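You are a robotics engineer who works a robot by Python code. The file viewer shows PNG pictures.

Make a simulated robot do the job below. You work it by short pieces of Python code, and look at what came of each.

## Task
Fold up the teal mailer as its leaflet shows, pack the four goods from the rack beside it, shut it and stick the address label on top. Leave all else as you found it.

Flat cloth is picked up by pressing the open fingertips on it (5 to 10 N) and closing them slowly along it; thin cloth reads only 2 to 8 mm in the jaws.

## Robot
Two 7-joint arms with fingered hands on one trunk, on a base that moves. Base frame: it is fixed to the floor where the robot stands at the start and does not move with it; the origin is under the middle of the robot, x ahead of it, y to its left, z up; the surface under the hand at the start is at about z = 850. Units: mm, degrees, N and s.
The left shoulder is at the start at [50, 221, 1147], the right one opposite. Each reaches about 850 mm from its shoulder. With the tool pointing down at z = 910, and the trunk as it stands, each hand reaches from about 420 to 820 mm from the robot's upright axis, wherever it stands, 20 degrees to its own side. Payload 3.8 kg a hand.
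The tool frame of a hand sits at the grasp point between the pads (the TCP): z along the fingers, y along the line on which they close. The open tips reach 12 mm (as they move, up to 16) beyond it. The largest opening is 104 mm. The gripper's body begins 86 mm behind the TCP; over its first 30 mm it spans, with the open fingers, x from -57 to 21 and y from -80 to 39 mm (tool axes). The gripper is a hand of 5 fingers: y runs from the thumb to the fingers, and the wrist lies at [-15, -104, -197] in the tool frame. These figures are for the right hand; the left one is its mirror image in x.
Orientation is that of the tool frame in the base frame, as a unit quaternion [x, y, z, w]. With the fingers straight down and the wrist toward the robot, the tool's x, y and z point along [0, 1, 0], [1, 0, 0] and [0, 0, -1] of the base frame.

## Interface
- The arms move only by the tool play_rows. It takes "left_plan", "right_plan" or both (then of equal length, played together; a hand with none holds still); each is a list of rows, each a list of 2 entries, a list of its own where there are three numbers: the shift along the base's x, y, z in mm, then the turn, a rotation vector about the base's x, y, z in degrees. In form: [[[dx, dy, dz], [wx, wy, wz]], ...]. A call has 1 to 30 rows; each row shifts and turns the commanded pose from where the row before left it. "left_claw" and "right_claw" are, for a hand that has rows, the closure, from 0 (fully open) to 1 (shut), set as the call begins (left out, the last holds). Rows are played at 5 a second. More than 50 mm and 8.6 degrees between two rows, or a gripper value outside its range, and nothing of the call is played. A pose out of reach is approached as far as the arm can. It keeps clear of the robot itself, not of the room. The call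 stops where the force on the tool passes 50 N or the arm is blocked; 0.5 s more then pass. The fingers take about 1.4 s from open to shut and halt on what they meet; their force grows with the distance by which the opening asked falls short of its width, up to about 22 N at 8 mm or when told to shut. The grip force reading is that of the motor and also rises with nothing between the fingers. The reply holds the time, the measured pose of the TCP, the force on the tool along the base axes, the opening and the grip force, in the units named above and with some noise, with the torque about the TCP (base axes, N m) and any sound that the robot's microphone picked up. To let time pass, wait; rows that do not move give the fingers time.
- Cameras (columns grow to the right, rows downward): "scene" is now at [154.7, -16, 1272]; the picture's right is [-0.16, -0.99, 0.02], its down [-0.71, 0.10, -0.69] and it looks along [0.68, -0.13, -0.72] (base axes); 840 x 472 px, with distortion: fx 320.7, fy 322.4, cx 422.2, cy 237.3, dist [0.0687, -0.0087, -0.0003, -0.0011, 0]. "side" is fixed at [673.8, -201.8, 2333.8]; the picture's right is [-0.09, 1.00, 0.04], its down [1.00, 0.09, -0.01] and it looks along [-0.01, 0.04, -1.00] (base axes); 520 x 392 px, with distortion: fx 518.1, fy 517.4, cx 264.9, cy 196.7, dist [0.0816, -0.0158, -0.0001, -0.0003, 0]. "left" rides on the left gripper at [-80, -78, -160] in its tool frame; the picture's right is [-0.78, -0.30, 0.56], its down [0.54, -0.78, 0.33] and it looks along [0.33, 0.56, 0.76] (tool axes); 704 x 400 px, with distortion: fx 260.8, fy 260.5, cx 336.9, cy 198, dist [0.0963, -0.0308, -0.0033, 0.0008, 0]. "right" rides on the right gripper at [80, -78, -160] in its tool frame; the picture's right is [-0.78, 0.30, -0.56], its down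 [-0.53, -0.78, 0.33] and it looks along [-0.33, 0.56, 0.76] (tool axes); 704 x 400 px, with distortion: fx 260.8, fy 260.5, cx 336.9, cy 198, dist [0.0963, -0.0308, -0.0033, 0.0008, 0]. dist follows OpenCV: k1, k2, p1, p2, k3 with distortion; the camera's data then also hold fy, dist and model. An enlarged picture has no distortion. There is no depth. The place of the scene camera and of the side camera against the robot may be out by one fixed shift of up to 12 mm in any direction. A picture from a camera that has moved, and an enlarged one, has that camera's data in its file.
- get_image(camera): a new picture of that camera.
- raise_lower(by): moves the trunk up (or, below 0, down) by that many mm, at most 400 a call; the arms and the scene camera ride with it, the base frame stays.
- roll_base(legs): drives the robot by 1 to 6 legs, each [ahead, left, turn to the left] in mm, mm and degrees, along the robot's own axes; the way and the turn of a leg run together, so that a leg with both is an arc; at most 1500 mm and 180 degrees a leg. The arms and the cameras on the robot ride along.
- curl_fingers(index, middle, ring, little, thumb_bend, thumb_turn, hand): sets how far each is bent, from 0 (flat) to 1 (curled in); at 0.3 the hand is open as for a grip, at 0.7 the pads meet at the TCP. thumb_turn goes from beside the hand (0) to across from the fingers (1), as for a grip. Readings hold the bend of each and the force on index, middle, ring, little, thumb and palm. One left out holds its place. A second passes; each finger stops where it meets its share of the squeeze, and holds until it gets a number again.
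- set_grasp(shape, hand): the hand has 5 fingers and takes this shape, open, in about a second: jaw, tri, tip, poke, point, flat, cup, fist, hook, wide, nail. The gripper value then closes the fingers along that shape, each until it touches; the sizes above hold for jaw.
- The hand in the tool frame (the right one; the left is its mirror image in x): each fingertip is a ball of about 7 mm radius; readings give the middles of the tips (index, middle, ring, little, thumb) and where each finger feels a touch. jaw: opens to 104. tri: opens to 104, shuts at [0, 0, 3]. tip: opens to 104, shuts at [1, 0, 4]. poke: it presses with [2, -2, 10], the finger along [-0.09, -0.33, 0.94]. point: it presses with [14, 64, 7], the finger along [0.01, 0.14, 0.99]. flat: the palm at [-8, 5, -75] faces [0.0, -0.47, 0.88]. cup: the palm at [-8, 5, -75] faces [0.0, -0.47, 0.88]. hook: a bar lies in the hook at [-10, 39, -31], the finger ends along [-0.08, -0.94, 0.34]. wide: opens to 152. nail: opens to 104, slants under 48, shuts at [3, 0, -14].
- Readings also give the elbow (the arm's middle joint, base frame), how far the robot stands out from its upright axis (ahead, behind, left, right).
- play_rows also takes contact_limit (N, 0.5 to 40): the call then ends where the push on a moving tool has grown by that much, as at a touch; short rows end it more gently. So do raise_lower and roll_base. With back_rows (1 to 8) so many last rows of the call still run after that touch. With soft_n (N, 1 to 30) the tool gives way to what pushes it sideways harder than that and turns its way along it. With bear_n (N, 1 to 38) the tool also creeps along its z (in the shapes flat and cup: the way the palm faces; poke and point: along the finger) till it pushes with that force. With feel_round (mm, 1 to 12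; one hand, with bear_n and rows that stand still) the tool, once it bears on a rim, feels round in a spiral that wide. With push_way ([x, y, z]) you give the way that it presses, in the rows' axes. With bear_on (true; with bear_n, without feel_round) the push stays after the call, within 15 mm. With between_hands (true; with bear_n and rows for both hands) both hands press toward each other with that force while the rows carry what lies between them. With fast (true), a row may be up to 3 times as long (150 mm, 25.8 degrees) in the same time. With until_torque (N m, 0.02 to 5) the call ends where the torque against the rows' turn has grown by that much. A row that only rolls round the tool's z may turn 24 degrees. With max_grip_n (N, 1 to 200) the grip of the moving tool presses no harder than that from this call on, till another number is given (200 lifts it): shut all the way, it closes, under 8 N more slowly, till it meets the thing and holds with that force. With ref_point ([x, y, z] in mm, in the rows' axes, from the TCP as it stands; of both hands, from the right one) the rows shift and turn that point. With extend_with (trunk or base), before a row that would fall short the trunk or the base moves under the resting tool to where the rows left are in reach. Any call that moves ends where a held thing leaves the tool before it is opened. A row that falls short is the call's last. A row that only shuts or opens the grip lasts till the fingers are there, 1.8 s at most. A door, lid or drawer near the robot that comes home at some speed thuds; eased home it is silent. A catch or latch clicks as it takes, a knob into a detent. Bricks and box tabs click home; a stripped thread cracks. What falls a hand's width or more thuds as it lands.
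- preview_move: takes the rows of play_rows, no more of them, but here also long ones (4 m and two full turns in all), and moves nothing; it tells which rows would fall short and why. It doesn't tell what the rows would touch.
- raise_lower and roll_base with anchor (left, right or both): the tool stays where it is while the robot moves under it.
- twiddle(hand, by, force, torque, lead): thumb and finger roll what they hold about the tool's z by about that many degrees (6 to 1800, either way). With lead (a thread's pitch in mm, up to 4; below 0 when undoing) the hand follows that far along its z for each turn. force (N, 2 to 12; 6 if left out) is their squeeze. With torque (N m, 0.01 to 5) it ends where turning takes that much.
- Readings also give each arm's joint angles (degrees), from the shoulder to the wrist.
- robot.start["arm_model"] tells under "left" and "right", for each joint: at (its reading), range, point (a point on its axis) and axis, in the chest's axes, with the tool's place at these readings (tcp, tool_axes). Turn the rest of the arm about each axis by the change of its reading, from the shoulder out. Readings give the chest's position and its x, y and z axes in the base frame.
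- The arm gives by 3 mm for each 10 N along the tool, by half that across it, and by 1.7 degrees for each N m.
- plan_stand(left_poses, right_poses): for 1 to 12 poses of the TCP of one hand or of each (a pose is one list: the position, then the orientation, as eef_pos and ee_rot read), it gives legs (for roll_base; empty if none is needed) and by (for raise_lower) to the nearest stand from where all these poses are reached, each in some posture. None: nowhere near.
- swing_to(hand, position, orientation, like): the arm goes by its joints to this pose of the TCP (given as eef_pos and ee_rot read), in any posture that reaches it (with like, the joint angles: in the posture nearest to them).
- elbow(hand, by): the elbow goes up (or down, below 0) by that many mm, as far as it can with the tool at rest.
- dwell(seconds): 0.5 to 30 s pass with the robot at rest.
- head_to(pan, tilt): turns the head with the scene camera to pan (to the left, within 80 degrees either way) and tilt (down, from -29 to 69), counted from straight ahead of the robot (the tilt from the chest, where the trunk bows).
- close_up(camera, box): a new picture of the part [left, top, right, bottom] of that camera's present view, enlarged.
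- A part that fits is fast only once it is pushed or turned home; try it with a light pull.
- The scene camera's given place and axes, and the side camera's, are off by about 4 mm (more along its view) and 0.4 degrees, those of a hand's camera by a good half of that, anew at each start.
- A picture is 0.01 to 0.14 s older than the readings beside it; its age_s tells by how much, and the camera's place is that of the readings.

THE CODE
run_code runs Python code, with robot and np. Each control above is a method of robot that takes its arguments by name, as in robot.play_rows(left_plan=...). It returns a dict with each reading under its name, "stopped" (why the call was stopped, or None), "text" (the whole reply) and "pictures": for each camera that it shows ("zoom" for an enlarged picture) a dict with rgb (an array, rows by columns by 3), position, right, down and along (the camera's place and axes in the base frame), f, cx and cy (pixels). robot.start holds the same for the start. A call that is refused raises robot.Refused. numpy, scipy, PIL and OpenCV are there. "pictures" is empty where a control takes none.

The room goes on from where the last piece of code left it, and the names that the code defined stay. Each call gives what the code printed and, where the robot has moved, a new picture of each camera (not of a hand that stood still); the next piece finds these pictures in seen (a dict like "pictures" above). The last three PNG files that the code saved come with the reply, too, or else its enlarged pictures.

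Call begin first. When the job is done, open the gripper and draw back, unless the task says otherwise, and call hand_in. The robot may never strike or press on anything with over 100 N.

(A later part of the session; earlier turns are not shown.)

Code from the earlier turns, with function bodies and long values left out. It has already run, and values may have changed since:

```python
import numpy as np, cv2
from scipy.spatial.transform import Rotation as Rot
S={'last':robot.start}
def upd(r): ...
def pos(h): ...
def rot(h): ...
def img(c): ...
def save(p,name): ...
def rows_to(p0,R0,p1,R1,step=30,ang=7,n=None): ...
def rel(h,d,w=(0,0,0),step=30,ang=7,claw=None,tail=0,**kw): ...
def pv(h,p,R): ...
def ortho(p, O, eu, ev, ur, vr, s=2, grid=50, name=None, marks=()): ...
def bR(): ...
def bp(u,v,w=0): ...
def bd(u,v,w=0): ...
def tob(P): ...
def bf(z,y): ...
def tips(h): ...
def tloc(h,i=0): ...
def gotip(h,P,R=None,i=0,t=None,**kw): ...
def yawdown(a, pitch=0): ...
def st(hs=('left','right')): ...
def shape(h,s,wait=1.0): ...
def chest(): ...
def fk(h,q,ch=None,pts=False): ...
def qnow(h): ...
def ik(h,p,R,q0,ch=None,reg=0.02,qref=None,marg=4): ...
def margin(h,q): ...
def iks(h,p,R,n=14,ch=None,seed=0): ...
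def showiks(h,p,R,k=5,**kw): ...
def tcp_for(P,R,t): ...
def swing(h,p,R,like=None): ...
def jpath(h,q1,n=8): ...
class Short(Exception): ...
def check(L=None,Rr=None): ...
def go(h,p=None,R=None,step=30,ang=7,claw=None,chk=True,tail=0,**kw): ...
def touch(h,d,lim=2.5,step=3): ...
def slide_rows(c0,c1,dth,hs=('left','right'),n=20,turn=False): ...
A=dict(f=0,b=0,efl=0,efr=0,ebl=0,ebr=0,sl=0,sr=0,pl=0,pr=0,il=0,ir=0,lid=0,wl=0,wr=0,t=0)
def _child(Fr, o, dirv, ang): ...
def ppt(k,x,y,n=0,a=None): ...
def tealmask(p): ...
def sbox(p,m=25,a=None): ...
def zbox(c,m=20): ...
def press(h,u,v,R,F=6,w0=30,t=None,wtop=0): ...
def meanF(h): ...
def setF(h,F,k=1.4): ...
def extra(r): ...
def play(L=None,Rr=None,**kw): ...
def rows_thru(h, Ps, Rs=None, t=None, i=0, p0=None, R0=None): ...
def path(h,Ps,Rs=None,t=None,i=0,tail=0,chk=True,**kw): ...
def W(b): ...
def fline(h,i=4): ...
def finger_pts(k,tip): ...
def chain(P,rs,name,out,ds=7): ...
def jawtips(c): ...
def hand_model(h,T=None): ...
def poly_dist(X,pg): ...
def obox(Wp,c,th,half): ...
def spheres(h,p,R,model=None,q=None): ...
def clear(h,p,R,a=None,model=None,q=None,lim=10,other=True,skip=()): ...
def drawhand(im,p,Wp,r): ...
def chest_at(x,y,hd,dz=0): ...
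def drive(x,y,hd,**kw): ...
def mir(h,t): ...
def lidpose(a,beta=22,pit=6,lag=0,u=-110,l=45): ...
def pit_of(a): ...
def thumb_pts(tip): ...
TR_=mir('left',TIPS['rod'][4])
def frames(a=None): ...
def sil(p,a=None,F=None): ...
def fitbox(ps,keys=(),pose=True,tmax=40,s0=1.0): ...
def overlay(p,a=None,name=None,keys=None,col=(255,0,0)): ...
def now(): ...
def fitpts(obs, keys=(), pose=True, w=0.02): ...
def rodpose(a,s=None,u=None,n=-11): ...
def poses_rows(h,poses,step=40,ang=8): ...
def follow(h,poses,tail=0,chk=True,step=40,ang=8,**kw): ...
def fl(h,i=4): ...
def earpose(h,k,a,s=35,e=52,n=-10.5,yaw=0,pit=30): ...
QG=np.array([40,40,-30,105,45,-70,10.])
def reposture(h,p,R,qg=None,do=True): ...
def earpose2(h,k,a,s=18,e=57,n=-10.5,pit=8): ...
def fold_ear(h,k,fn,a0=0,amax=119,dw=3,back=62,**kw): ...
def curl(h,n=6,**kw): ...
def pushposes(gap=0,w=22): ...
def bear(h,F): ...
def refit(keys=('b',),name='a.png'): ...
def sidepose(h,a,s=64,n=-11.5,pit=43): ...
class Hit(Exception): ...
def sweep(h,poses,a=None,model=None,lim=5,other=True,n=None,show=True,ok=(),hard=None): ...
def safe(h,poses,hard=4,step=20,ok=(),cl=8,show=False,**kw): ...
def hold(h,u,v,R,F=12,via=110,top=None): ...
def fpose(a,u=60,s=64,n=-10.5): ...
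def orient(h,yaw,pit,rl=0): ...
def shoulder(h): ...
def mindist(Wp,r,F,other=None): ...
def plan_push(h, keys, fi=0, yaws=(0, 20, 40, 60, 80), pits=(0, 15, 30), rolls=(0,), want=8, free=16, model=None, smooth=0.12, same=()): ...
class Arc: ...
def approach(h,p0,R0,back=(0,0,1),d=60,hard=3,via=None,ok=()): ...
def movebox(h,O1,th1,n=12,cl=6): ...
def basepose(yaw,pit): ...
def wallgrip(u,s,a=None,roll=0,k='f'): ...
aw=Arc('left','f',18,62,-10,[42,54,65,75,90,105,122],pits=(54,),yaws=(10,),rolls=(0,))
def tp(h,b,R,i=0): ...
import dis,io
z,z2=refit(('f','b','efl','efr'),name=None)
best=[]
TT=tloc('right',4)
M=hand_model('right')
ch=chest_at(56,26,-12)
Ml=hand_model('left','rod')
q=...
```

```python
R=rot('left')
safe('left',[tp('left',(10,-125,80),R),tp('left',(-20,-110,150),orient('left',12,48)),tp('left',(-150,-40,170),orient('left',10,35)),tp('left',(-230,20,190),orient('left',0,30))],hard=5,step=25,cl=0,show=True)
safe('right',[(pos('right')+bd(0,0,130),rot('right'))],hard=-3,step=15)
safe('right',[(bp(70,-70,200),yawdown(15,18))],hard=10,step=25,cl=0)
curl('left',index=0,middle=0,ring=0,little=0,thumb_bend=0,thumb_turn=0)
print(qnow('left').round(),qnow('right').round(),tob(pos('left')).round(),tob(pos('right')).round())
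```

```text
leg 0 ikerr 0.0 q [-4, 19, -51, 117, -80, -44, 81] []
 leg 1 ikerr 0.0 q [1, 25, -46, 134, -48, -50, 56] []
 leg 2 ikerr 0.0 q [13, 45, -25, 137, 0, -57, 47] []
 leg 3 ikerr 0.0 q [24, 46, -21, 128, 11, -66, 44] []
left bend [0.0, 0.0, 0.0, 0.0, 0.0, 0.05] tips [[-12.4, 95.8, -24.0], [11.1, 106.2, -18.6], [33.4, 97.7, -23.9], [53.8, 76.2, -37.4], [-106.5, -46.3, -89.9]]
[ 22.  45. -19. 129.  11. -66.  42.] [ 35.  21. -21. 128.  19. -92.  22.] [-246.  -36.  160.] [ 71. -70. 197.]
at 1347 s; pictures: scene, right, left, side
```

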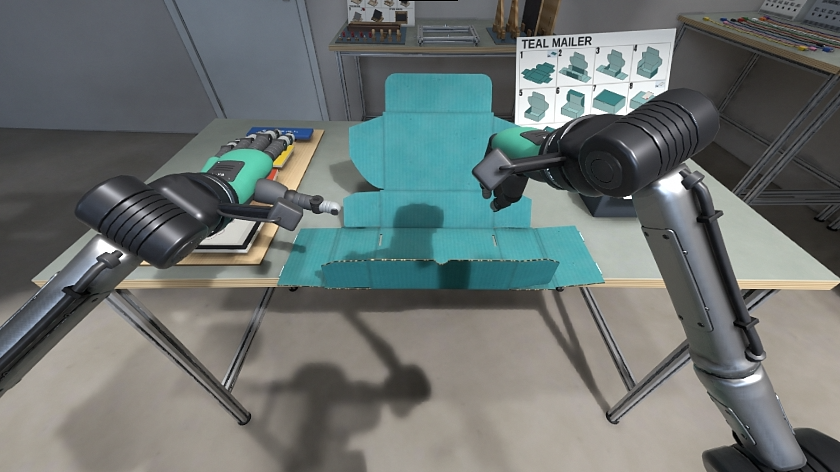

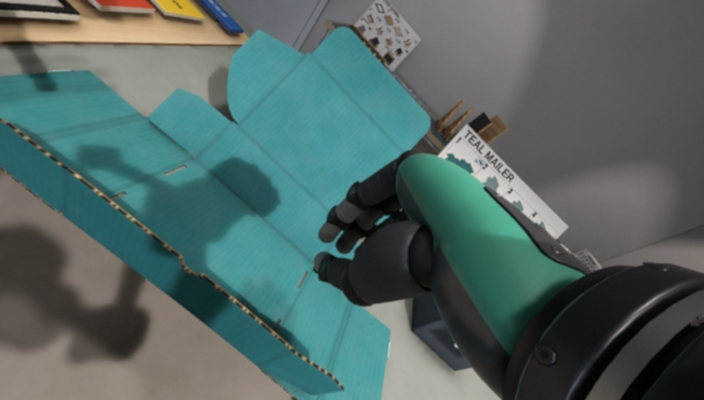

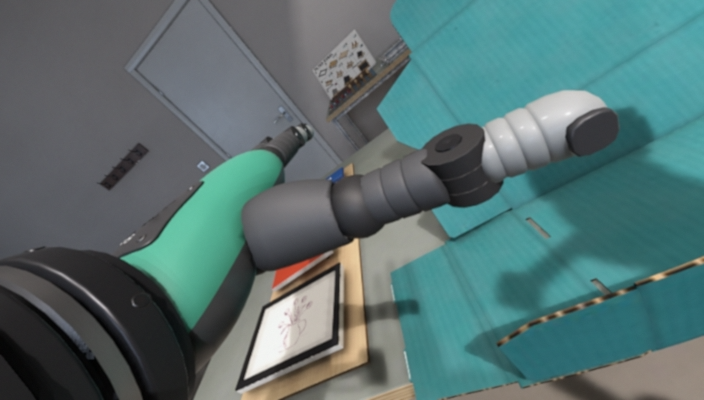

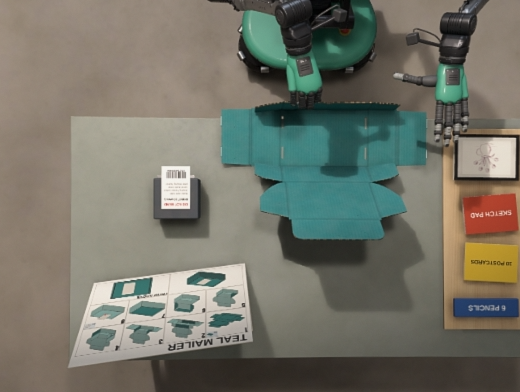

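```python
src='''
def sdrive(x,y,hd,hard=12,**kw):
    bx,by,bh=S['last']['robot x, y, heading']; bad=[]
    stages=[(bx+(x-bx)*s,by+(y-by)*s,bh) for s in np.linspace(0,1,8)]+[(x,y,bh+(hd-bh)*s) for s in np.linspace(0,1,5)]
    F=frames()
    for h in ('left','right'):
        Wp,r,n=spheres(h,pos(h),rot(h),None,qnow(h)); m=1e3
        for X,Y,H in stages:
            Q=Rot.from_euler('z',H-bh,degrees=True).apply(Wp-[bx,by,0])+[X,Y,0]; d=mindist(Q,r,F); m=min(m,d.min())
        if m<hard: bad.append((h,round(m,1)))
    if bad: raise Hit(str(bad))
    return drive(x,y,hd,**kw)
def tp(h,b,R,i=0): return (bp(*b)-R.apply(tloc(h,i)),R)
'''
open('lib25.py','w').write(src); exec(src)
safe('left',[(bp(-320,-10,175),yawdown(0,30))],hard=10,step=25,cl=0)
sdrive(20,20,4.7)
z,z2=refit(('f','b'))
Rh=yawdown(2,18)
hold('right',-25,-15,Rh,F=18,via=130)
P=[rodpose(53,s=170,u=-215,n=40),rodpose(53,s=150,u=-215,n=-30),rodpose(53,s=150,u=-135,n=-30),rodpose(53,s=108,u=-120,n=-24)]
sweep('left',P+[rodpose(a) for a in (53,)],lim=15)
oth=spheres('right',pos('right'),rot('right'),None,qnow('right')); q=qnow('left')
for a in (53,70,90,105,121):
    p,R=rodpose(a); q,e=ik('left',p,R,q); print(a,q.round(),round(e,1),clear('left',p,R,{'b':a},None,q,lim=25,other=oth))
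print(clear('right',pos('right'),rot('right'),{'b':120},None,qnow('right'),lim=14,other=False))
```

```text
base [22.1, 16.6, 5.1] None stops so far: 1, the hardest at 53 N
fit [470.1  19.4 853. ] 4.3 {'f': 86.0, 'b': 52.8} 16176 1s
stopped: stopped in row 9 (right hand): the force on the tool changed by as much as was asked; the comma
r tip [-22.0, -15.0, 10.0] ff [0.0, 0.1, 0.0, 0.0, 19.9, 0.0] F [0.6, -4.9, 14.6]
 leg 0 ikerr 0.0 q [38, 36, -23, 89, 20, -42, 29] []
 leg 1 ikerr 0.0 q [43, 29, -27, 69, 19, -30, 25] []
 leg 2 ikerr 0.0 q [42, 19, -27, 72, 4, -35, 32] []
 leg 3 ikerr 0.0 q [35, 18, -25, 78, -2, -35, 36] [(13.2, 'thumb', 'wl'), (13.8, 'thumb', 'lid')]
 leg 4 ikerr 0.0 q [33, 19, -25, 82, -3, -38, 36] [(-0.1, 'thumb', 'wl'), (0.2, 'thumb', 'lid')]
53 [ 34.  20. -27.  82.  -3. -38.  38.] 0.0 [(0.2, 'thumb', 'wl'), (0.4, 'thumb', 'lid'), (19.4, 'thumb', 'b'), (21.9, 'thumb', 'ebl'), (23.5, 'palm', 'wl'), (24.3, 'wrist', 'ebl')]
70 [ 29.  22. -25.  92.  -6. -43.  39.] 0.0 [(0.2, 'thumb', 'wl'), (0.4, 'thumb', 'lid'), (19.5, 'thumb', 'b'), (22.1, 'palm', 'wl'), (22.2, 'thumb', 'ebl')]
90 [ 21.  23. -22. 103. -14. -42.  42.] 0.0 [(0.2, 'thumb', 'wl'), (0.4, 'thumb', 'lid'), (19.7, 'thumb', 'b'), (20.1, 'palm', 'wl'), (22.1, 'wrist', 'wl'), (22.4, 'thumb', 'ebl')]
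105 [ 13.  22. -19. 108. -24. -36.  46.] 0.0 [(0.2, 'thumb', 'wl'), (0.4, 'thumb', 'lid'), (18.3, 'palm', 'wl'), (18.4, 'wrist', 'wl'), (19.8, 'thumb', 'b'), (22.4, 'thumb', 'ebl')]
121 [  4.  16. -14. 112. -36. -27.  50.] 0.0 [(0.2, 'thumb', 'wl'), (0.5, 'thumb', 'lid'), (15.1, 'wrist', 'wl'), (17.0, 'palm', 'wl'), (19.8, 'thumb', 'b'), (21.2, 'wrist', 'efl'), (22.5, 'thumb', 'ebl'), (23.7, 'camera', 'f'), (24.2, 'camera', 'efl')]
[(2.2, 'thumb', 'base'), (5.2, 'thumb', 'table'), (6.1, 'index', 'base'), (6.8, 'middle', 'base'), (9.1, 'index', 'table'), (9.8, 'middle', 'table'), (10.5, 'ring', 'base'), (10.9, 'palm', 'f'), (12.3, 'middle', 'lid'), (13.1, 'thumb', 'f'), (13.5, 'ring', 'table'), (13.6, 'wrist', 'f')]
at 1364 s; pictures: scene, right, left, side, a.png
```

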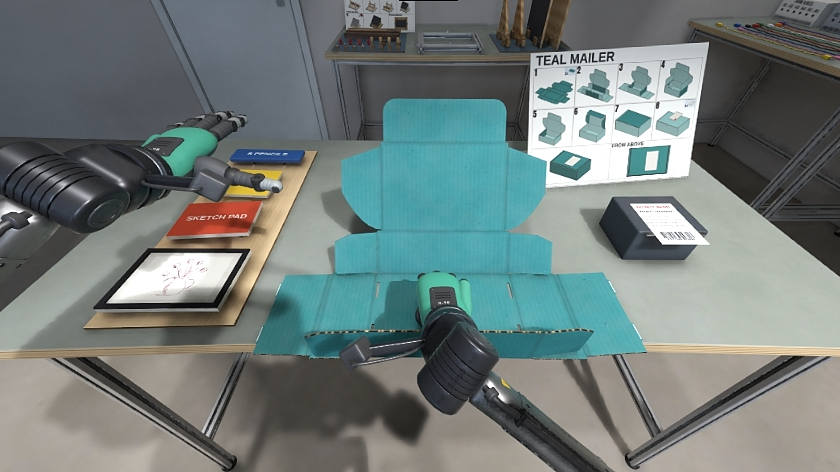

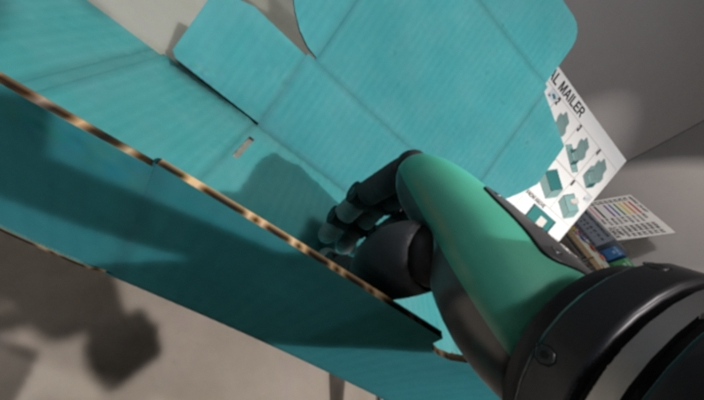

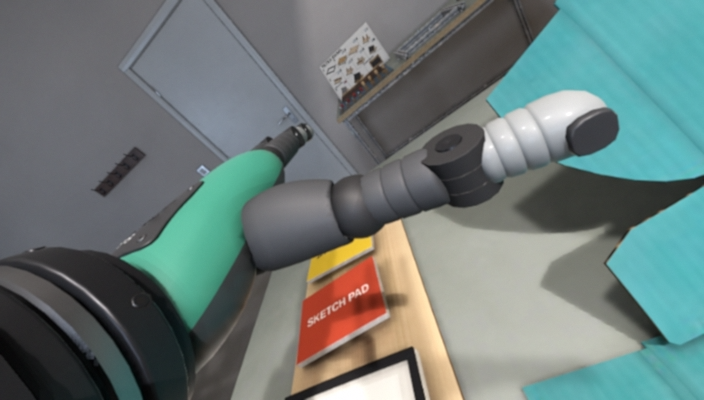

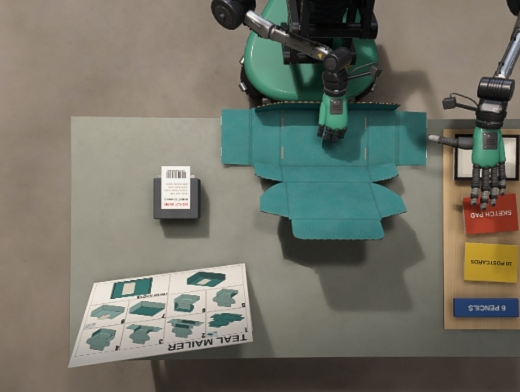

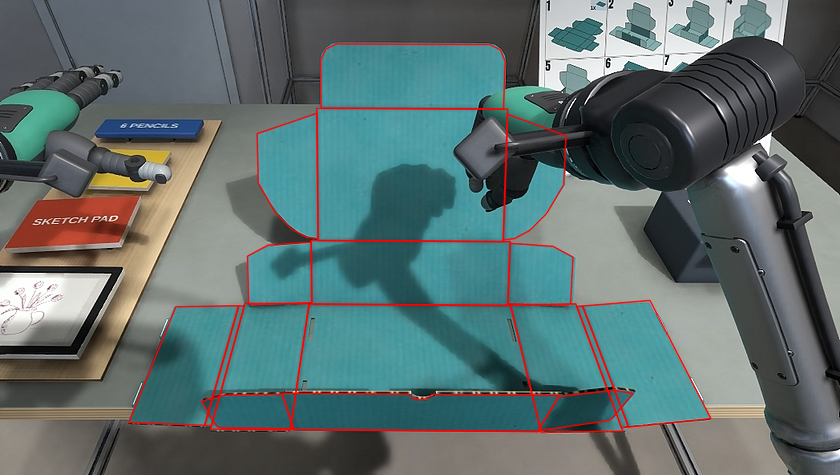

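```python
rp=lambda a,n=-11: rodpose(a,s=106,u=-109,n=n)
safe('left',P[:2],hard=8,step=25,cl=0)
safe('left',P[2:3]+[rp(53,-24)],hard=4,step=10)
def pull(a0,a1,parts):
    for aa in np.array_split(np.linspace(a0,a1,int(abs(a1-a0)/3)+2)[1:],parts):
        r=follow('left',[rp(a) for a in aa],tail=3,contact_limit=7)
        print(round(aa[-1]),fl('left'),'|',fl('right'))
        if r['stopped'] or np.linalg.norm(meanF('left'))>6 or meanF('right')[2]<10: raise Hit('halt')
follow('left',[rp(53,-14)],step=5)
pull(53,100,4)
A['b']=98
z,z2=refit(('b','lid','wl'))
```

```text
65 l tip [-108.0, 139.0, 87.0] ff [0.1, 0.0, 0.0, 0.0, 0.1, 0.0] F [0.3, 0.4, -0.3] | r tip [-22.0, -15.0, 9.0] ff [0.1, 0.0, 0.0, 0.0, 18.0, 0.1] F [1.6, -1.2, 18.2]
76 l tip [-108.0, 115.0, 102.0] ff [0.1, 0.0, 0.0, 0.1, 0.8, 0.0] F [-0.1, 0.8, -0.0] | r tip [-22.0, -15.0, 9.0] ff [0.0, 0.0, 0.1, 0.0, 18.0, 0.0] F [1.8, -1.6, 17.7]
88 l tip [-109.0, 98.0, 110.0] ff [0.1, 0.0, 0.1, 0.1, 1.0, 0.0] F [-0.1, 0.9, -0.1] | r tip [-21.0, -15.0, 10.0] ff [0.0, 0.1, 0.0, 0.0, 17.1, 0.1] F [1.0, -1.1, 17.0]
100 l tip [-108.0, 78.0, 115.0] ff [0.0, 0.0, 0.1, 0.0, 2.6, 0.0] F [0.5, 3.4, -0.2] | r tip [-21.0, -16.0, 8.0] ff [0.1, 0.0, 0.0, 0.0, 18.7, 0.1] F [1.1, -3.1, 19.0]
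fit [469.6  18.1 853. ] 4.3 {'b': 98.0, 'lid': 5.0, 'wl': 2.0} 22878 1s
at 1383 s; pictures: scene, left, side, a.png
```

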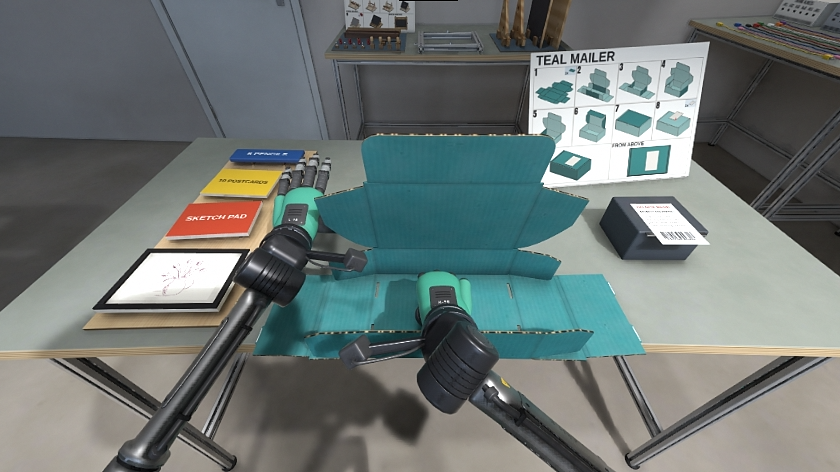

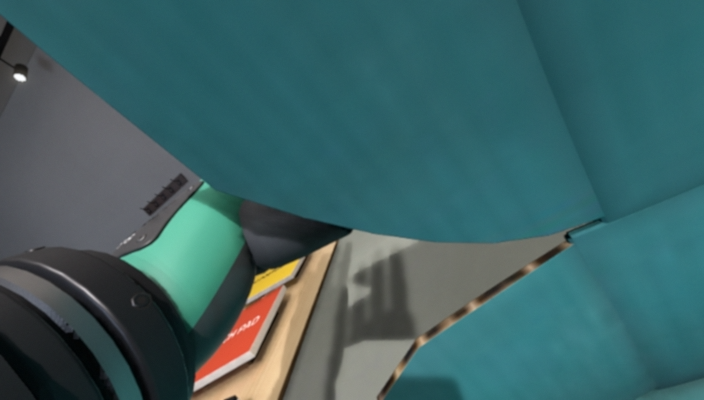

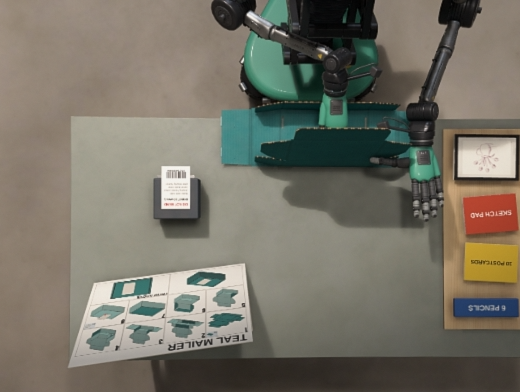

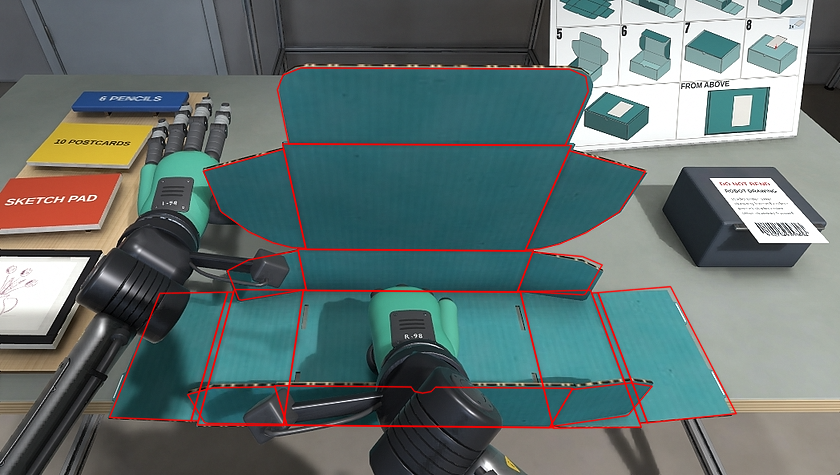

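```python
def pull(a0,a1,parts):
    for aa in np.array_split(np.linspace(a0,a1,int(abs(a1-a0)/2)+2)[1:],parts):
        r=follow('left',[rp(a) for a in aa],tail=3,contact_limit=6)
        print(round(aa[-1]),fl('left'),'|',fl('right'))
        if r['stopped'] or np.linalg.norm(meanF('left'))>7 or meanF('right')[2]<10: raise Hit('halt')
pull(100,112,3)
A['b']=108; A['lid']=7
z,z2=refit(('b','lid','wl'))
```

```text
105 l tip [-107.0, 69.0, 110.0] ff [0.0, 0.0, 0.1, 0.0, 5.1, 0.0] F [0.3, 4.6, 1.5] | r tip [-22.0, -16.0, 11.0] ff [0.0, 0.1, 0.0, 0.0, 17.5, 0.1] F [0.6, -2.5, 19.4]
109 l tip [-108.0, 67.0, 110.0] ff [0.1, 0.0, 0.0, 0.1, 4.9, 0.0] F [-0.5, 4.4, 1.6] | r tip [-23.0, -14.0, 10.0] ff [0.0, 0.0, 0.1, 0.0, 18.6, 0.0] F [1.5, -2.1, 18.7]
112 l tip [-108.0, 56.0, 109.0] ff [0.0, 0.1, 0.0, 0.0, 4.4, 0.0] F [0.1, 4.7, 2.1] | r tip [-23.0, -13.0, 13.0] ff [0.0, 0.0, 0.0, 0.0, 19.0, 0.0] F [0.9, -2.0, 18.7]
fit [470.   17.5 853. ] 4.3 {'b': 108.8, 'lid': 9.2, 'wl': 1.9} 23905 1s
at 1388 s; pictures: scene, right, left, side, a.png
```

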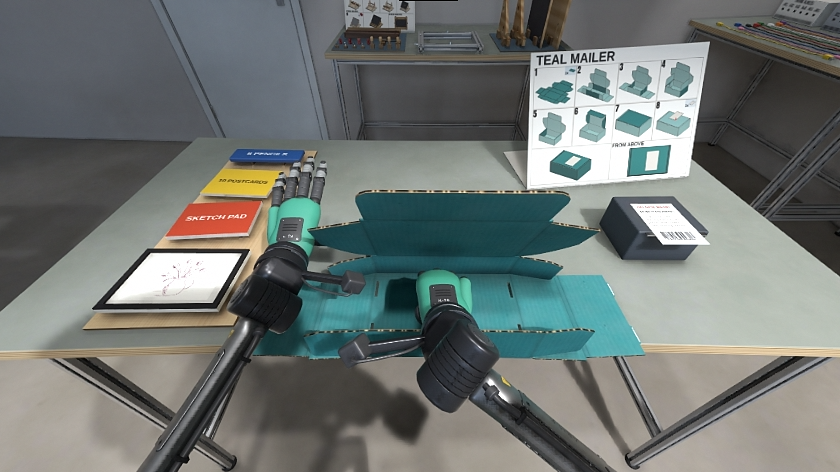

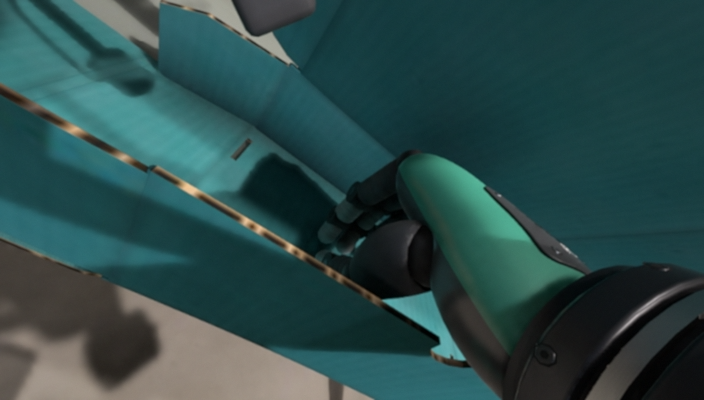

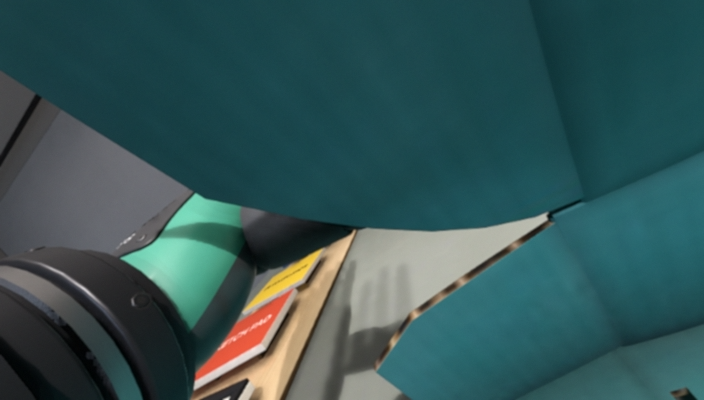

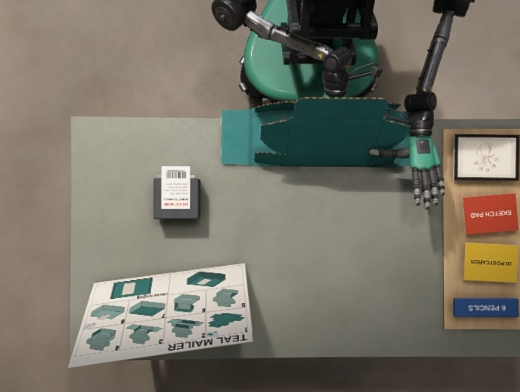

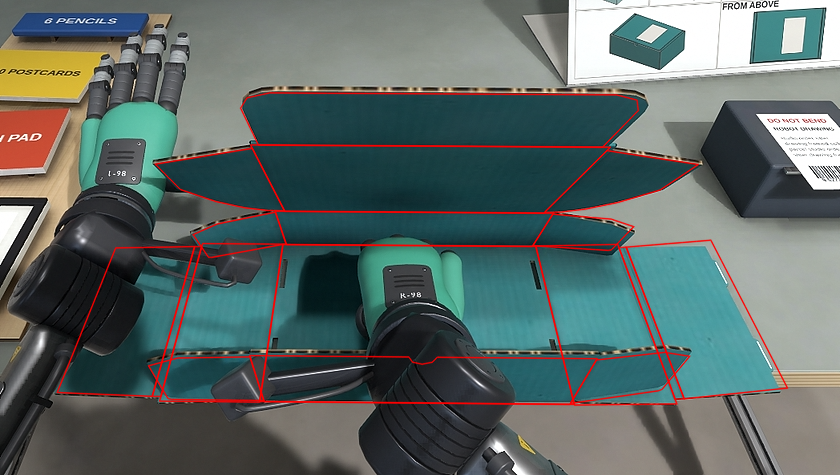

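```python
print(clear('right',pos('right'),rot('right'),{'b':121,'lid':10,'dw':7},None,qnow('right'),lim=20,other=False)[:8])
pull(112,124,4)
upd(robot.dwell(seconds=3))
A['b']=120; A['lid']=10
z,z2=refit(('b','lid'))
```

```text
[(-1.8, 'thumb', 'base'), (0.4, 'middle', 'lid'), (1.6, 'ring', 'lid'), (3.3, 'index', 'base'), (3.9, 'middle', 'base'), (4.0, 'little', 'lid'), (4.6, 'palm', 'lid'), (4.8, 'index', 'lid')]
115 l tip [-109.0, 51.0, 107.0] ff [0.0, 0.0, 0.1, 0.0, 4.7, 0.1] F [-0.3, 4.3, 2.7] | r tip [-23.0, -13.0, 13.0] ff [0.1, 0.1, 0.0, 0.0, 18.5, 0.0] F [0.8, -1.8, 19.0]
119 l tip [-109.0, 52.0, 97.0] ff [0.0, 0.0, 0.0, 0.0, 5.8, 0.1] F [-0.9, 4.4, 2.4] | r tip [-23.0, -15.0, 14.0] ff [0.0, 0.1, 0.0, 0.0, 17.1, 0.0] F [0.2, -1.1, 18.2]
122 l tip [-106.0, 34.0, 98.0] ff [0.0, 0.0, 0.0, 0.1, 1.7, 0.0] F [-0.2, 1.4, 0.4] | r tip [-24.0, -19.0, 10.0] ff [0.1, 0.1, 0.0, 0.0, 18.0, 0.1] F [0.7, -2.5, 15.6]
124 l tip [-109.0, 34.0, 95.0] ff [0.0, 0.1, 0.0, 0.0, 1.4, 0.0] F [-0.5, 1.2, 0.7] | r tip [-24.0, -19.0, 10.0] ff [0.0, 0.0, 0.1, 0.1, 17.1, 0.0] F [0.6, -6.1, 17.8]
fit [465.9  19.8 853. ] 5.2 {'b': 120.4, 'lid': 4.0} 18133 1s
at 1397 s; pictures: scene, right, left, side, a.png
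```

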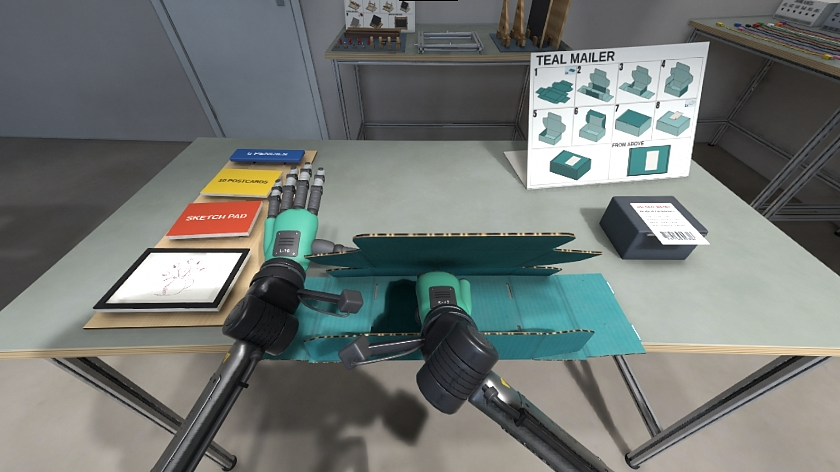

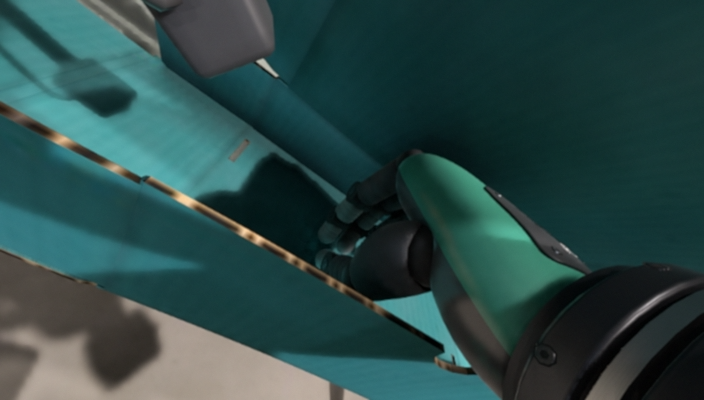

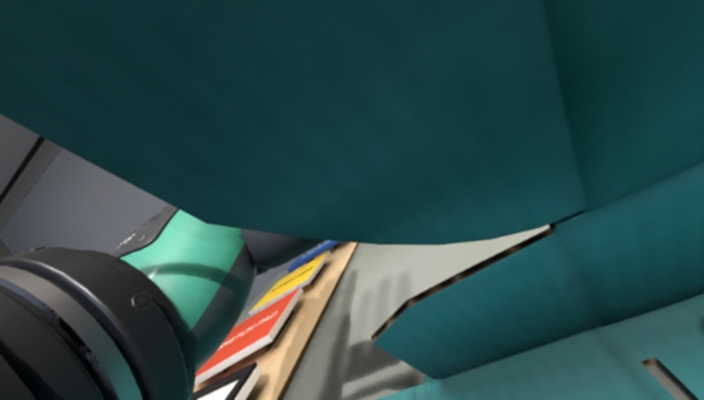

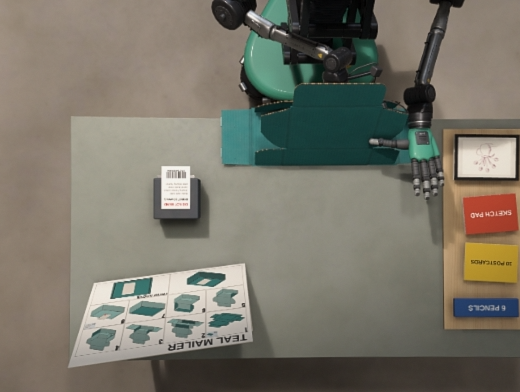

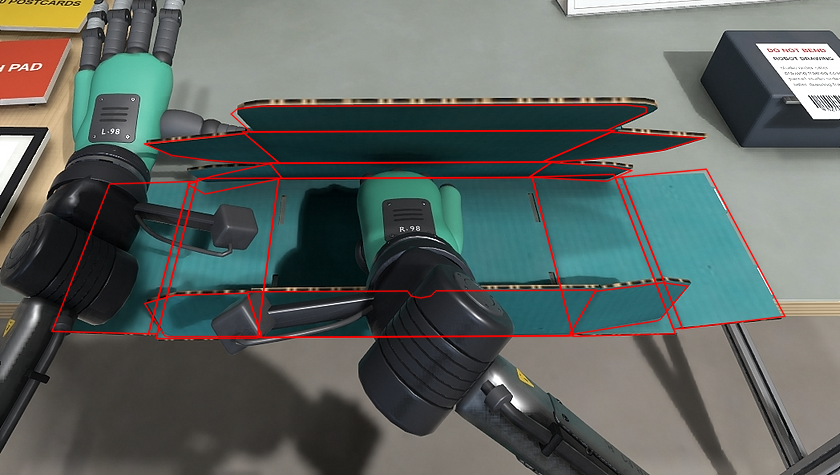

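```python
A['ebl']=1;A['ebr']=1
pull(124,126,1)
upd(robot.dwell(seconds=3))
pull(126,78,5)
A['b']=92; A['lid']=2
z,z2=refit(('b','lid','f'))
overlay(z2,name='b.png')
```

```text
126 l tip [-109.0, 27.0, 102.0] ff [0.0, 0.0, 0.1, 0.0, 1.0, 0.0] F [-0.0, 1.8, 1.0] | r tip [-24.0, -8.0, 9.0] ff [0.0, 0.0, 0.0, 0.1, 10.6, 0.0] F [0.4, -5.1, 16.2]
116 l tip [-111.0, 45.0, 96.0] ff [0.0, 0.1, 0.0, 0.0, 1.5, 0.0] F [0.3, 0.5, 0.1] | r tip [-22.0, -10.0, 10.0] ff [0.0, 0.1, 0.0, 0.0, 18.2, 0.1] F [-1.2, 2.5, 18.5]
107 l tip [-108.0, 58.0, 108.0] ff [0.0, 0.0, 0.1, 0.0, 0.6, 0.0] F [0.1, 0.5, 0.3] | r tip [-21.0, -9.0, 11.0] ff [0.0, 0.0, 0.0, 0.0, 17.3, 0.1] F [-0.9, 2.3, 17.5]
97 l tip [-110.0, 77.0, 107.0] ff [0.2, 0.1, 0.0, 0.1, 0.0, 0.0] F [0.2, -0.3, 0.1] | r tip [-22.0, -8.0, 9.0] ff [0.0, 0.0, 0.0, 0.1, 17.6, 0.0] F [-1.0, 1.5, 17.5]
88 l tip [-108.0, 99.0, 103.0] ff [0.1, 0.0, 0.0, 0.0, 0.0, 0.0] F [-0.4, 0.0, 0.1] | r tip [-22.0, -8.0, 10.0] ff [0.1, 0.0, 0.1, 0.0, 17.8, 0.0] F [-0.8, 2.0, 17.8]
78 l tip [-107.0, 113.0, 100.0] ff [0.0, 0.0, 0.0, 0.1, 0.0, 0.1] F [-0.1, 0.1, 0.2] | r tip [-22.0, -8.0, 10.0] ff [0.1, 0.1, 0.1, 0.1, 17.7, 0.1] F [-1.1, 2.3, 17.6]
fit [463.7  17.3 853. ] 6.3 {'b': 100.0, 'lid': 2.5, 'f': 83.8} 22492 1s
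at 1413 s; pictures: scene, right, left, side, a.png, b.png
```

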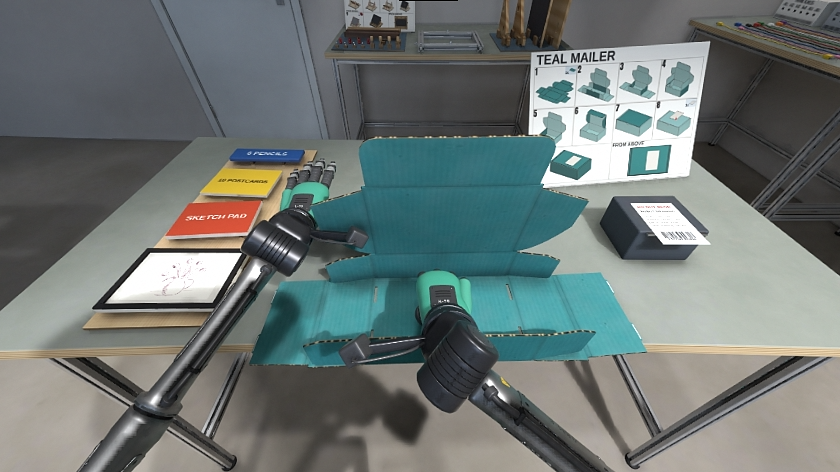

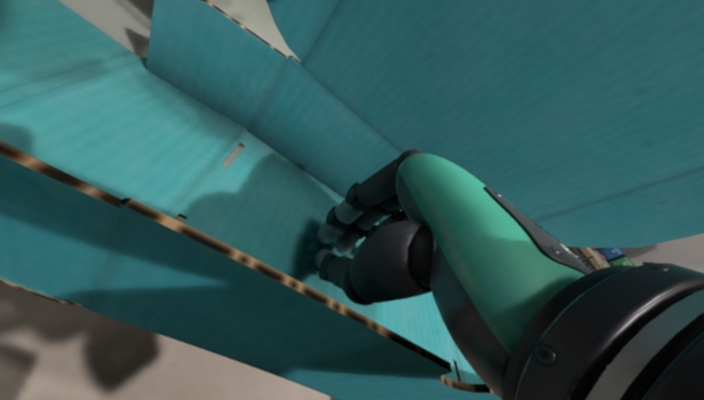

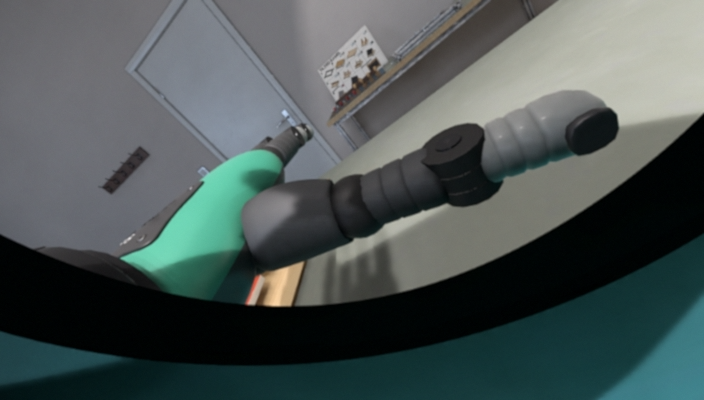

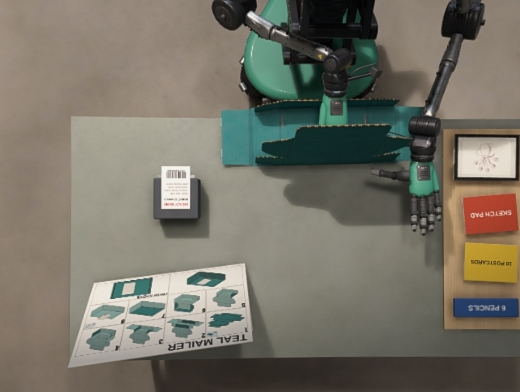

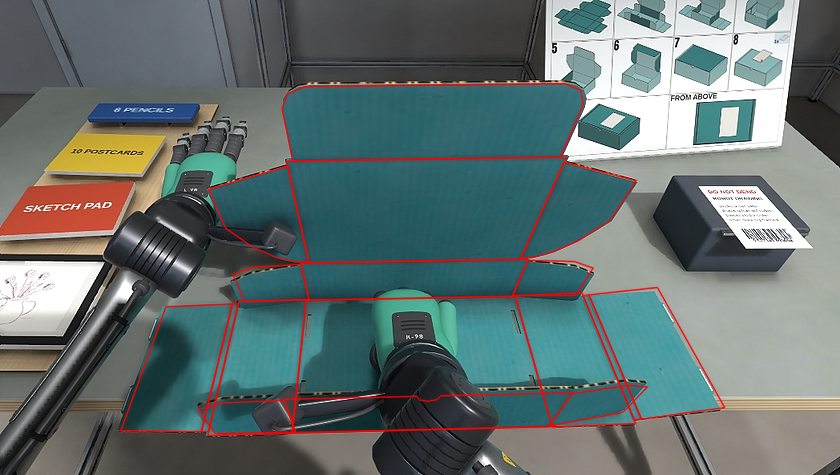

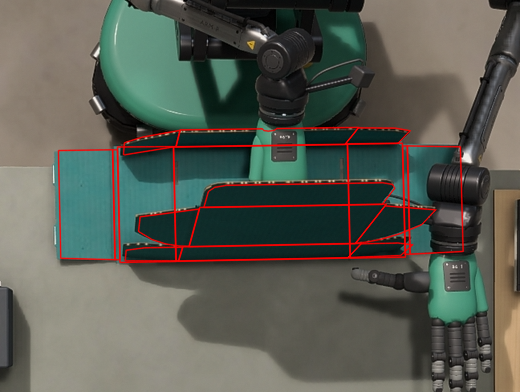

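```python
A['f']=87
print(clear('left',pos('left'),rot('left'),lim=20))
safe('left',[rp(86),rp(93)],hard=-12,step=8,cl=4)
print(clear('left',pos('left'),rot('left'),lim=20))
P=[rodpose(93,s=112,u=-218,n=-11),rodpose(100,s=118,u=-218,n=22),rodpose(100,s=112,u=-112,n=20)]
sweep('left',P,lim=14)
q=qnow('left'); oth=spheres('right',pos('right'),rot('right'),None,qnow('right'))
for a in (100,92,84):
    p,R=rodpose(a,s=112,u=-112,n=8); print(a,clear('left',p,R,{'b':a},lim=20,other=oth))
```

```text
[(-8.3, 'camera', 'wl'), (-3.1, 'camera', 'lid'), (2.7, 'wrist', 'wl')]
[(7.5, 'wrist', 'wl'), (13.7, 'thumb', 'wl'), (14.1, 'palm', 'wl'), (14.3, 'thumb', 'lid')]
 leg 0 ikerr 0.0 q [12, 36, -11, 107, -4, -35, 41] []
 leg 1 ikerr 0.0 q [0, 35, -5, 117, -9, -33, 44] []
 leg 2 ikerr 0.0 q [6, 20, -16, 117, -25, -41, 42] [(4.5, 'thumb', 'wl'), (11.4, 'thumb', 'lid'), (13.4, 'palm', 'wl')]
100 [(-7.3, 'thumb', 'wl'), (-0.6, 'thumb', 'lid'), (13.3, 'palm', 'wl')]
92 [(-6.6, 'thumb', 'wl'), (-0.7, 'thumb', 'lid'), (13.0, 'palm', 'wl')]
84 [(-5.9, 'thumb', 'wl'), (-0.7, 'thumb', 'lid'), (12.9, 'palm', 'wl')]
at 1415 s; pictures: scene, left, side
```

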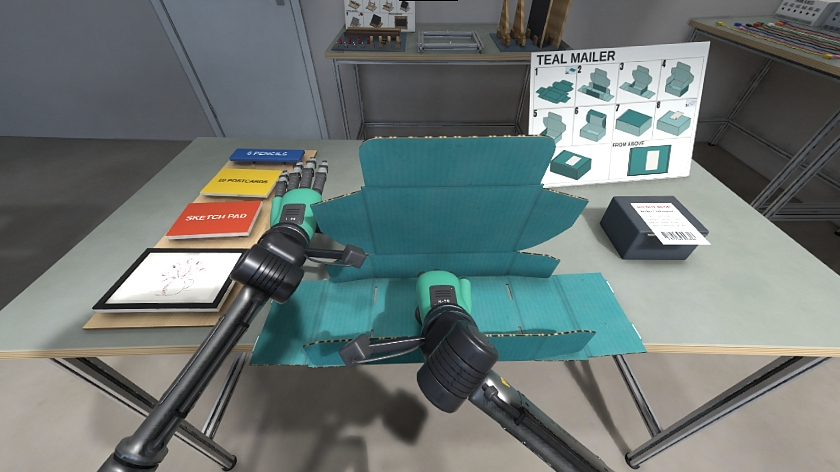

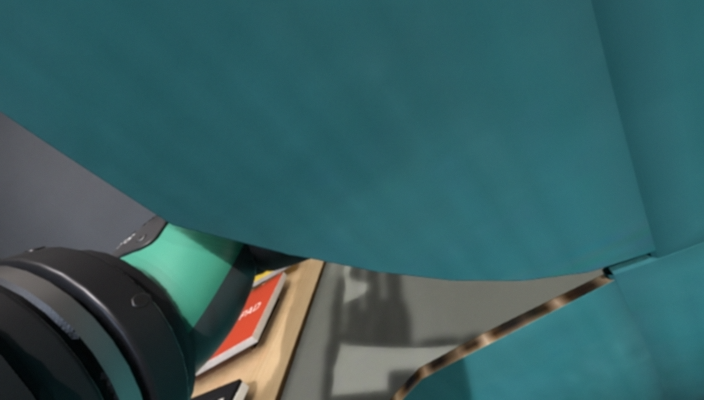

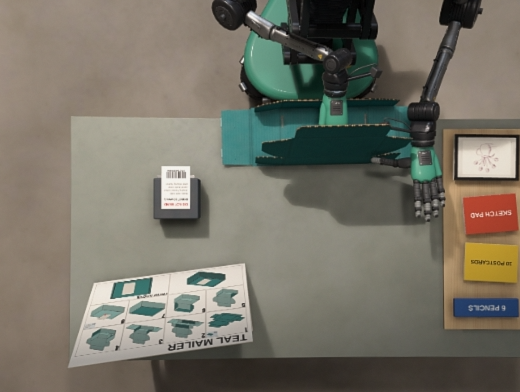

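```python
def rp2(a,n=8,u=-106,s=96):
    R=yawdown(14,34); return tcp_for(W(ppt('b',u,s,n,{'b':a})),R,tloc('left',4)),R
P=[rodpose(93,s=112,u=-218,n=-11),rp2(100,24,-218,122),rp2(100,24,-106,112),rp2(100,14)]
safe('left',P,hard=3,step=12,show=True)
for a in (100,92,84):
    p,R=rp2(a); print(a,clear('left',p,R,{'b':a},lim=14,other=oth))
for aa in ([100,97,94,91],[88,85]):
    follow('left',[rp2(a) for a in aa],tail=3,contact_limit=3); print(fl('left'))
follow('left',[rp2(90),rp2(100,14)],step=6,tail=2)
A['b']=88
z,z2=refit(('b','lid','f'))
```

```text
leg 0 ikerr 0.0 q [12, 36, -11, 107, -4, -35, 41] []
 leg 1 ikerr 0.0 q [-1, 32, -5, 124, -13, -53, 46] []
 leg 2 ikerr 0.0 q [6, 18, -21, 121, -31, -61, 48] []
 leg 3 ikerr 0.0 q [7, 18, -21, 117, -32, -59, 49] []
100 [(-0.2, 'thumb', 'lid'), (0.7, 'thumb', 'wl'), (10.4, 'thumb', 'b')]
92 [(-0.2, 'thumb', 'lid'), (0.9, 'thumb', 'wl'), (10.4, 'thumb', 'b')]
84 [(-0.2, 'thumb', 'lid'), (1.1, 'thumb', 'wl'), (10.4, 'thumb', 'b')]
l tip [-105.0, 73.0, 97.0] ff [0.0, 0.1, 0.0, 0.0, 0.2, 0.1] F [0.1, -0.1, -0.1]
l tip [-107.0, 80.0, 98.0] ff [0.0, 0.1, 0.0, 0.1, 0.1, 0.0] F [-0.1, -0.0, -0.3]
fit [464.   17.8 853. ] 6.3 {'b': 87.1, 'lid': -0.9, 'f': 81.0} 23036 1s
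at 1434 s; pictures: scene, left, side, a.png
```

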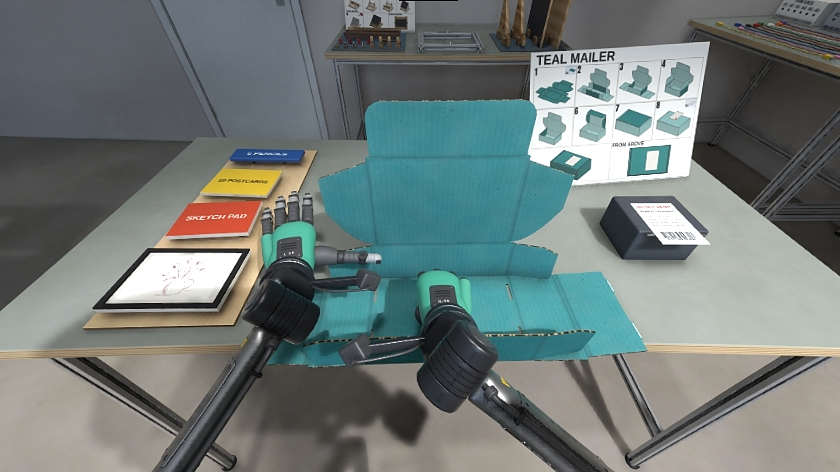

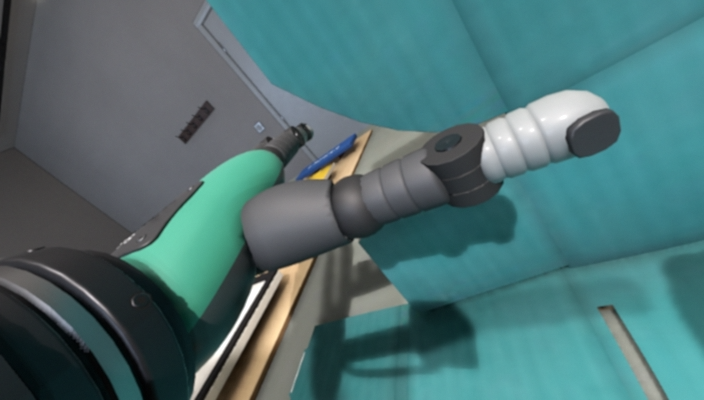

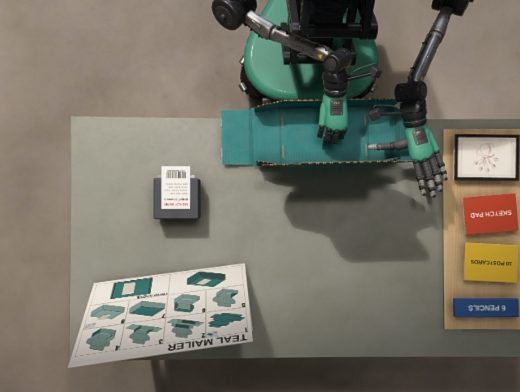

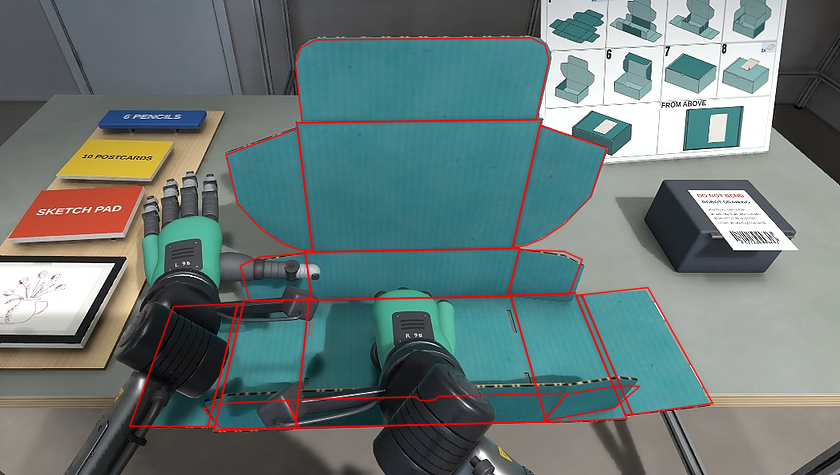

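```python
A['f']=88
ab=Arc('left','ebl',30,52,-10.5,[-14,0,25,50,75,100,119],fi=4,pits=(20,28,36),yaws=(-20,-10,0,10,20),rolls=(-10,0,10),free=30)
af=Arc('left','efl',26,54,-10.5,[-14,0,25,50,75,100,119],fi=4,pits=(20,28,36),yaws=(-20,-10,0,10,20,35),rolls=(-10,0,10),free=30)
```

```text
(20, 20, 0) c10 e0 m53 | (20, 20, 0) c9 e0 m54 | (20, 20, 0) c11 e0 m56 | (20, 20, 0) c13 e0 m50 | (20, 20, 0) c14 e0 m46 | (20, 20, 0) c14 e0 m45 | (20, 20, 0) c14 e0 m45
(-10, 36, 10) c15 e0 m9 | (-20, 36, 10) c8 e0 m9 | (-20, 36, 10) c18 e0 m12 | (-10, 36, 10) c23 e0 m16 | (-10, 36, 0) c14 e0 m21 | (0, 36, 0) c7 e0 m25 | (-20, 36, -10) c6 e0 m25
at 1434 s; pictures: none, as the robot has not moved
```

```python
p0,R0=ab.pose(-14); print(ab.pt(-14).round())
via=[tp('left',(-225,45,115),rot('left'),4),tp('left',(-232,95,85),R0,4),tp('left',(-222,110,36),R0,4),(p0,R0)]
safe('left',via,hard=5,step=14,show=True)
ab.run(-14,45,parts=4,fmax=3)
z=zbox('scene',30); overlay(z,{'ebl':45},name='a.png')
```

```text
[-170.  106.   29.]
 leg 0 ikerr 0.0 q [0, 33, -5, 121, -12, -52, 46] []
 leg 1 ikerr 0.0 q [35, 45, -30, 86, 53, -37, -2] []
 leg 2 ikerr 0.0 q [36, 39, -33, 76, 53, -31, -7] [(-8.2, 'palm', 'rack'), (-8.1, 'wrist', 'rack'), (-3.0, 'little', 'rack')]
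 leg 3 ikerr 0.0 q [35, 34, -33, 78, 41, -33, 2] [(-8.5, 'wrist', 'rack'), (-7.9, 'palm', 'rack')]
Traceback (most recent call last):
  File "code133", line 3, in <module>
    safe('left',via,hard=5,step=14,show=True)
    ~~~~^^^^^^^^^^^^^^^^^^^^^^^^^^^^^^^^^^^^^
Hit: [(-8.2, 'palm', 'rack'), (-8.1, 'wrist', 'rack'), (-3.0, 'little', 'rack'), (-8.5, 'wrist', 'rack'), (-7.9, 'palm', 'rack')]
at 1434 s; pictures: none, as the robot has not moved
```

```python
via=[tp('left',(-190,45,100),rot('left'),4),tp('left',(-190,55,98),R0,4),tp('left',(-186,110,96),R0,4),tp('left',(-172,110,65),R0,4),(p0,R0)]
safe('left',via,hard=5,step=14,show=True)
ab.run(-14,45,parts=4,fmax=3)
z=zbox('scene',30); overlay(z,{'ebl':45},name='a.png')
```

```text
leg 0 ikerr 0.0 q [2, 28, -10, 120, -19, -54, 48] []
 leg 1 ikerr 0.0 q [28, 45, -27, 100, 41, -42, 11] []
 leg 2 ikerr 0.0 q [38, 38, -31, 85, 45, -41, 3] []
 leg 3 ikerr 0.0 q [37, 35, -32, 82, 42, -38, 3] []
 leg 4 ikerr 0.0 q [35, 34, -33, 78, 41, -33, 2] []
  1 l tip [-173.0, 94.0, 29.0] ff [0.0, 0.0, 0.0, 0.1, 0.1, 0.0] F [0.2, 0.0, 0.1] hold 17.9
  16 l tip [-174.0, 79.0, 30.0] ff [0.0, 0.0, 0.0, 0.1, 0.2, 0.1] F [0.0, 0.3, 0.1] hold 18.2
  30 l tip [-174.0, 67.0, 31.0] ff [0.0, 0.0, 0.1, 0.0, 0.3, 0.0] F [0.1, 0.2, -0.0] hold 17.5
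  45 l tip [-167.0, 57.0, 27.0] ff [0.0, 0.0, 0.1, 0.1, 0.3, 0.0] F [-0.3, 0.6, 0.4] hold 17.0
at 1454 s; pictures: scene, left, side, a.png
```

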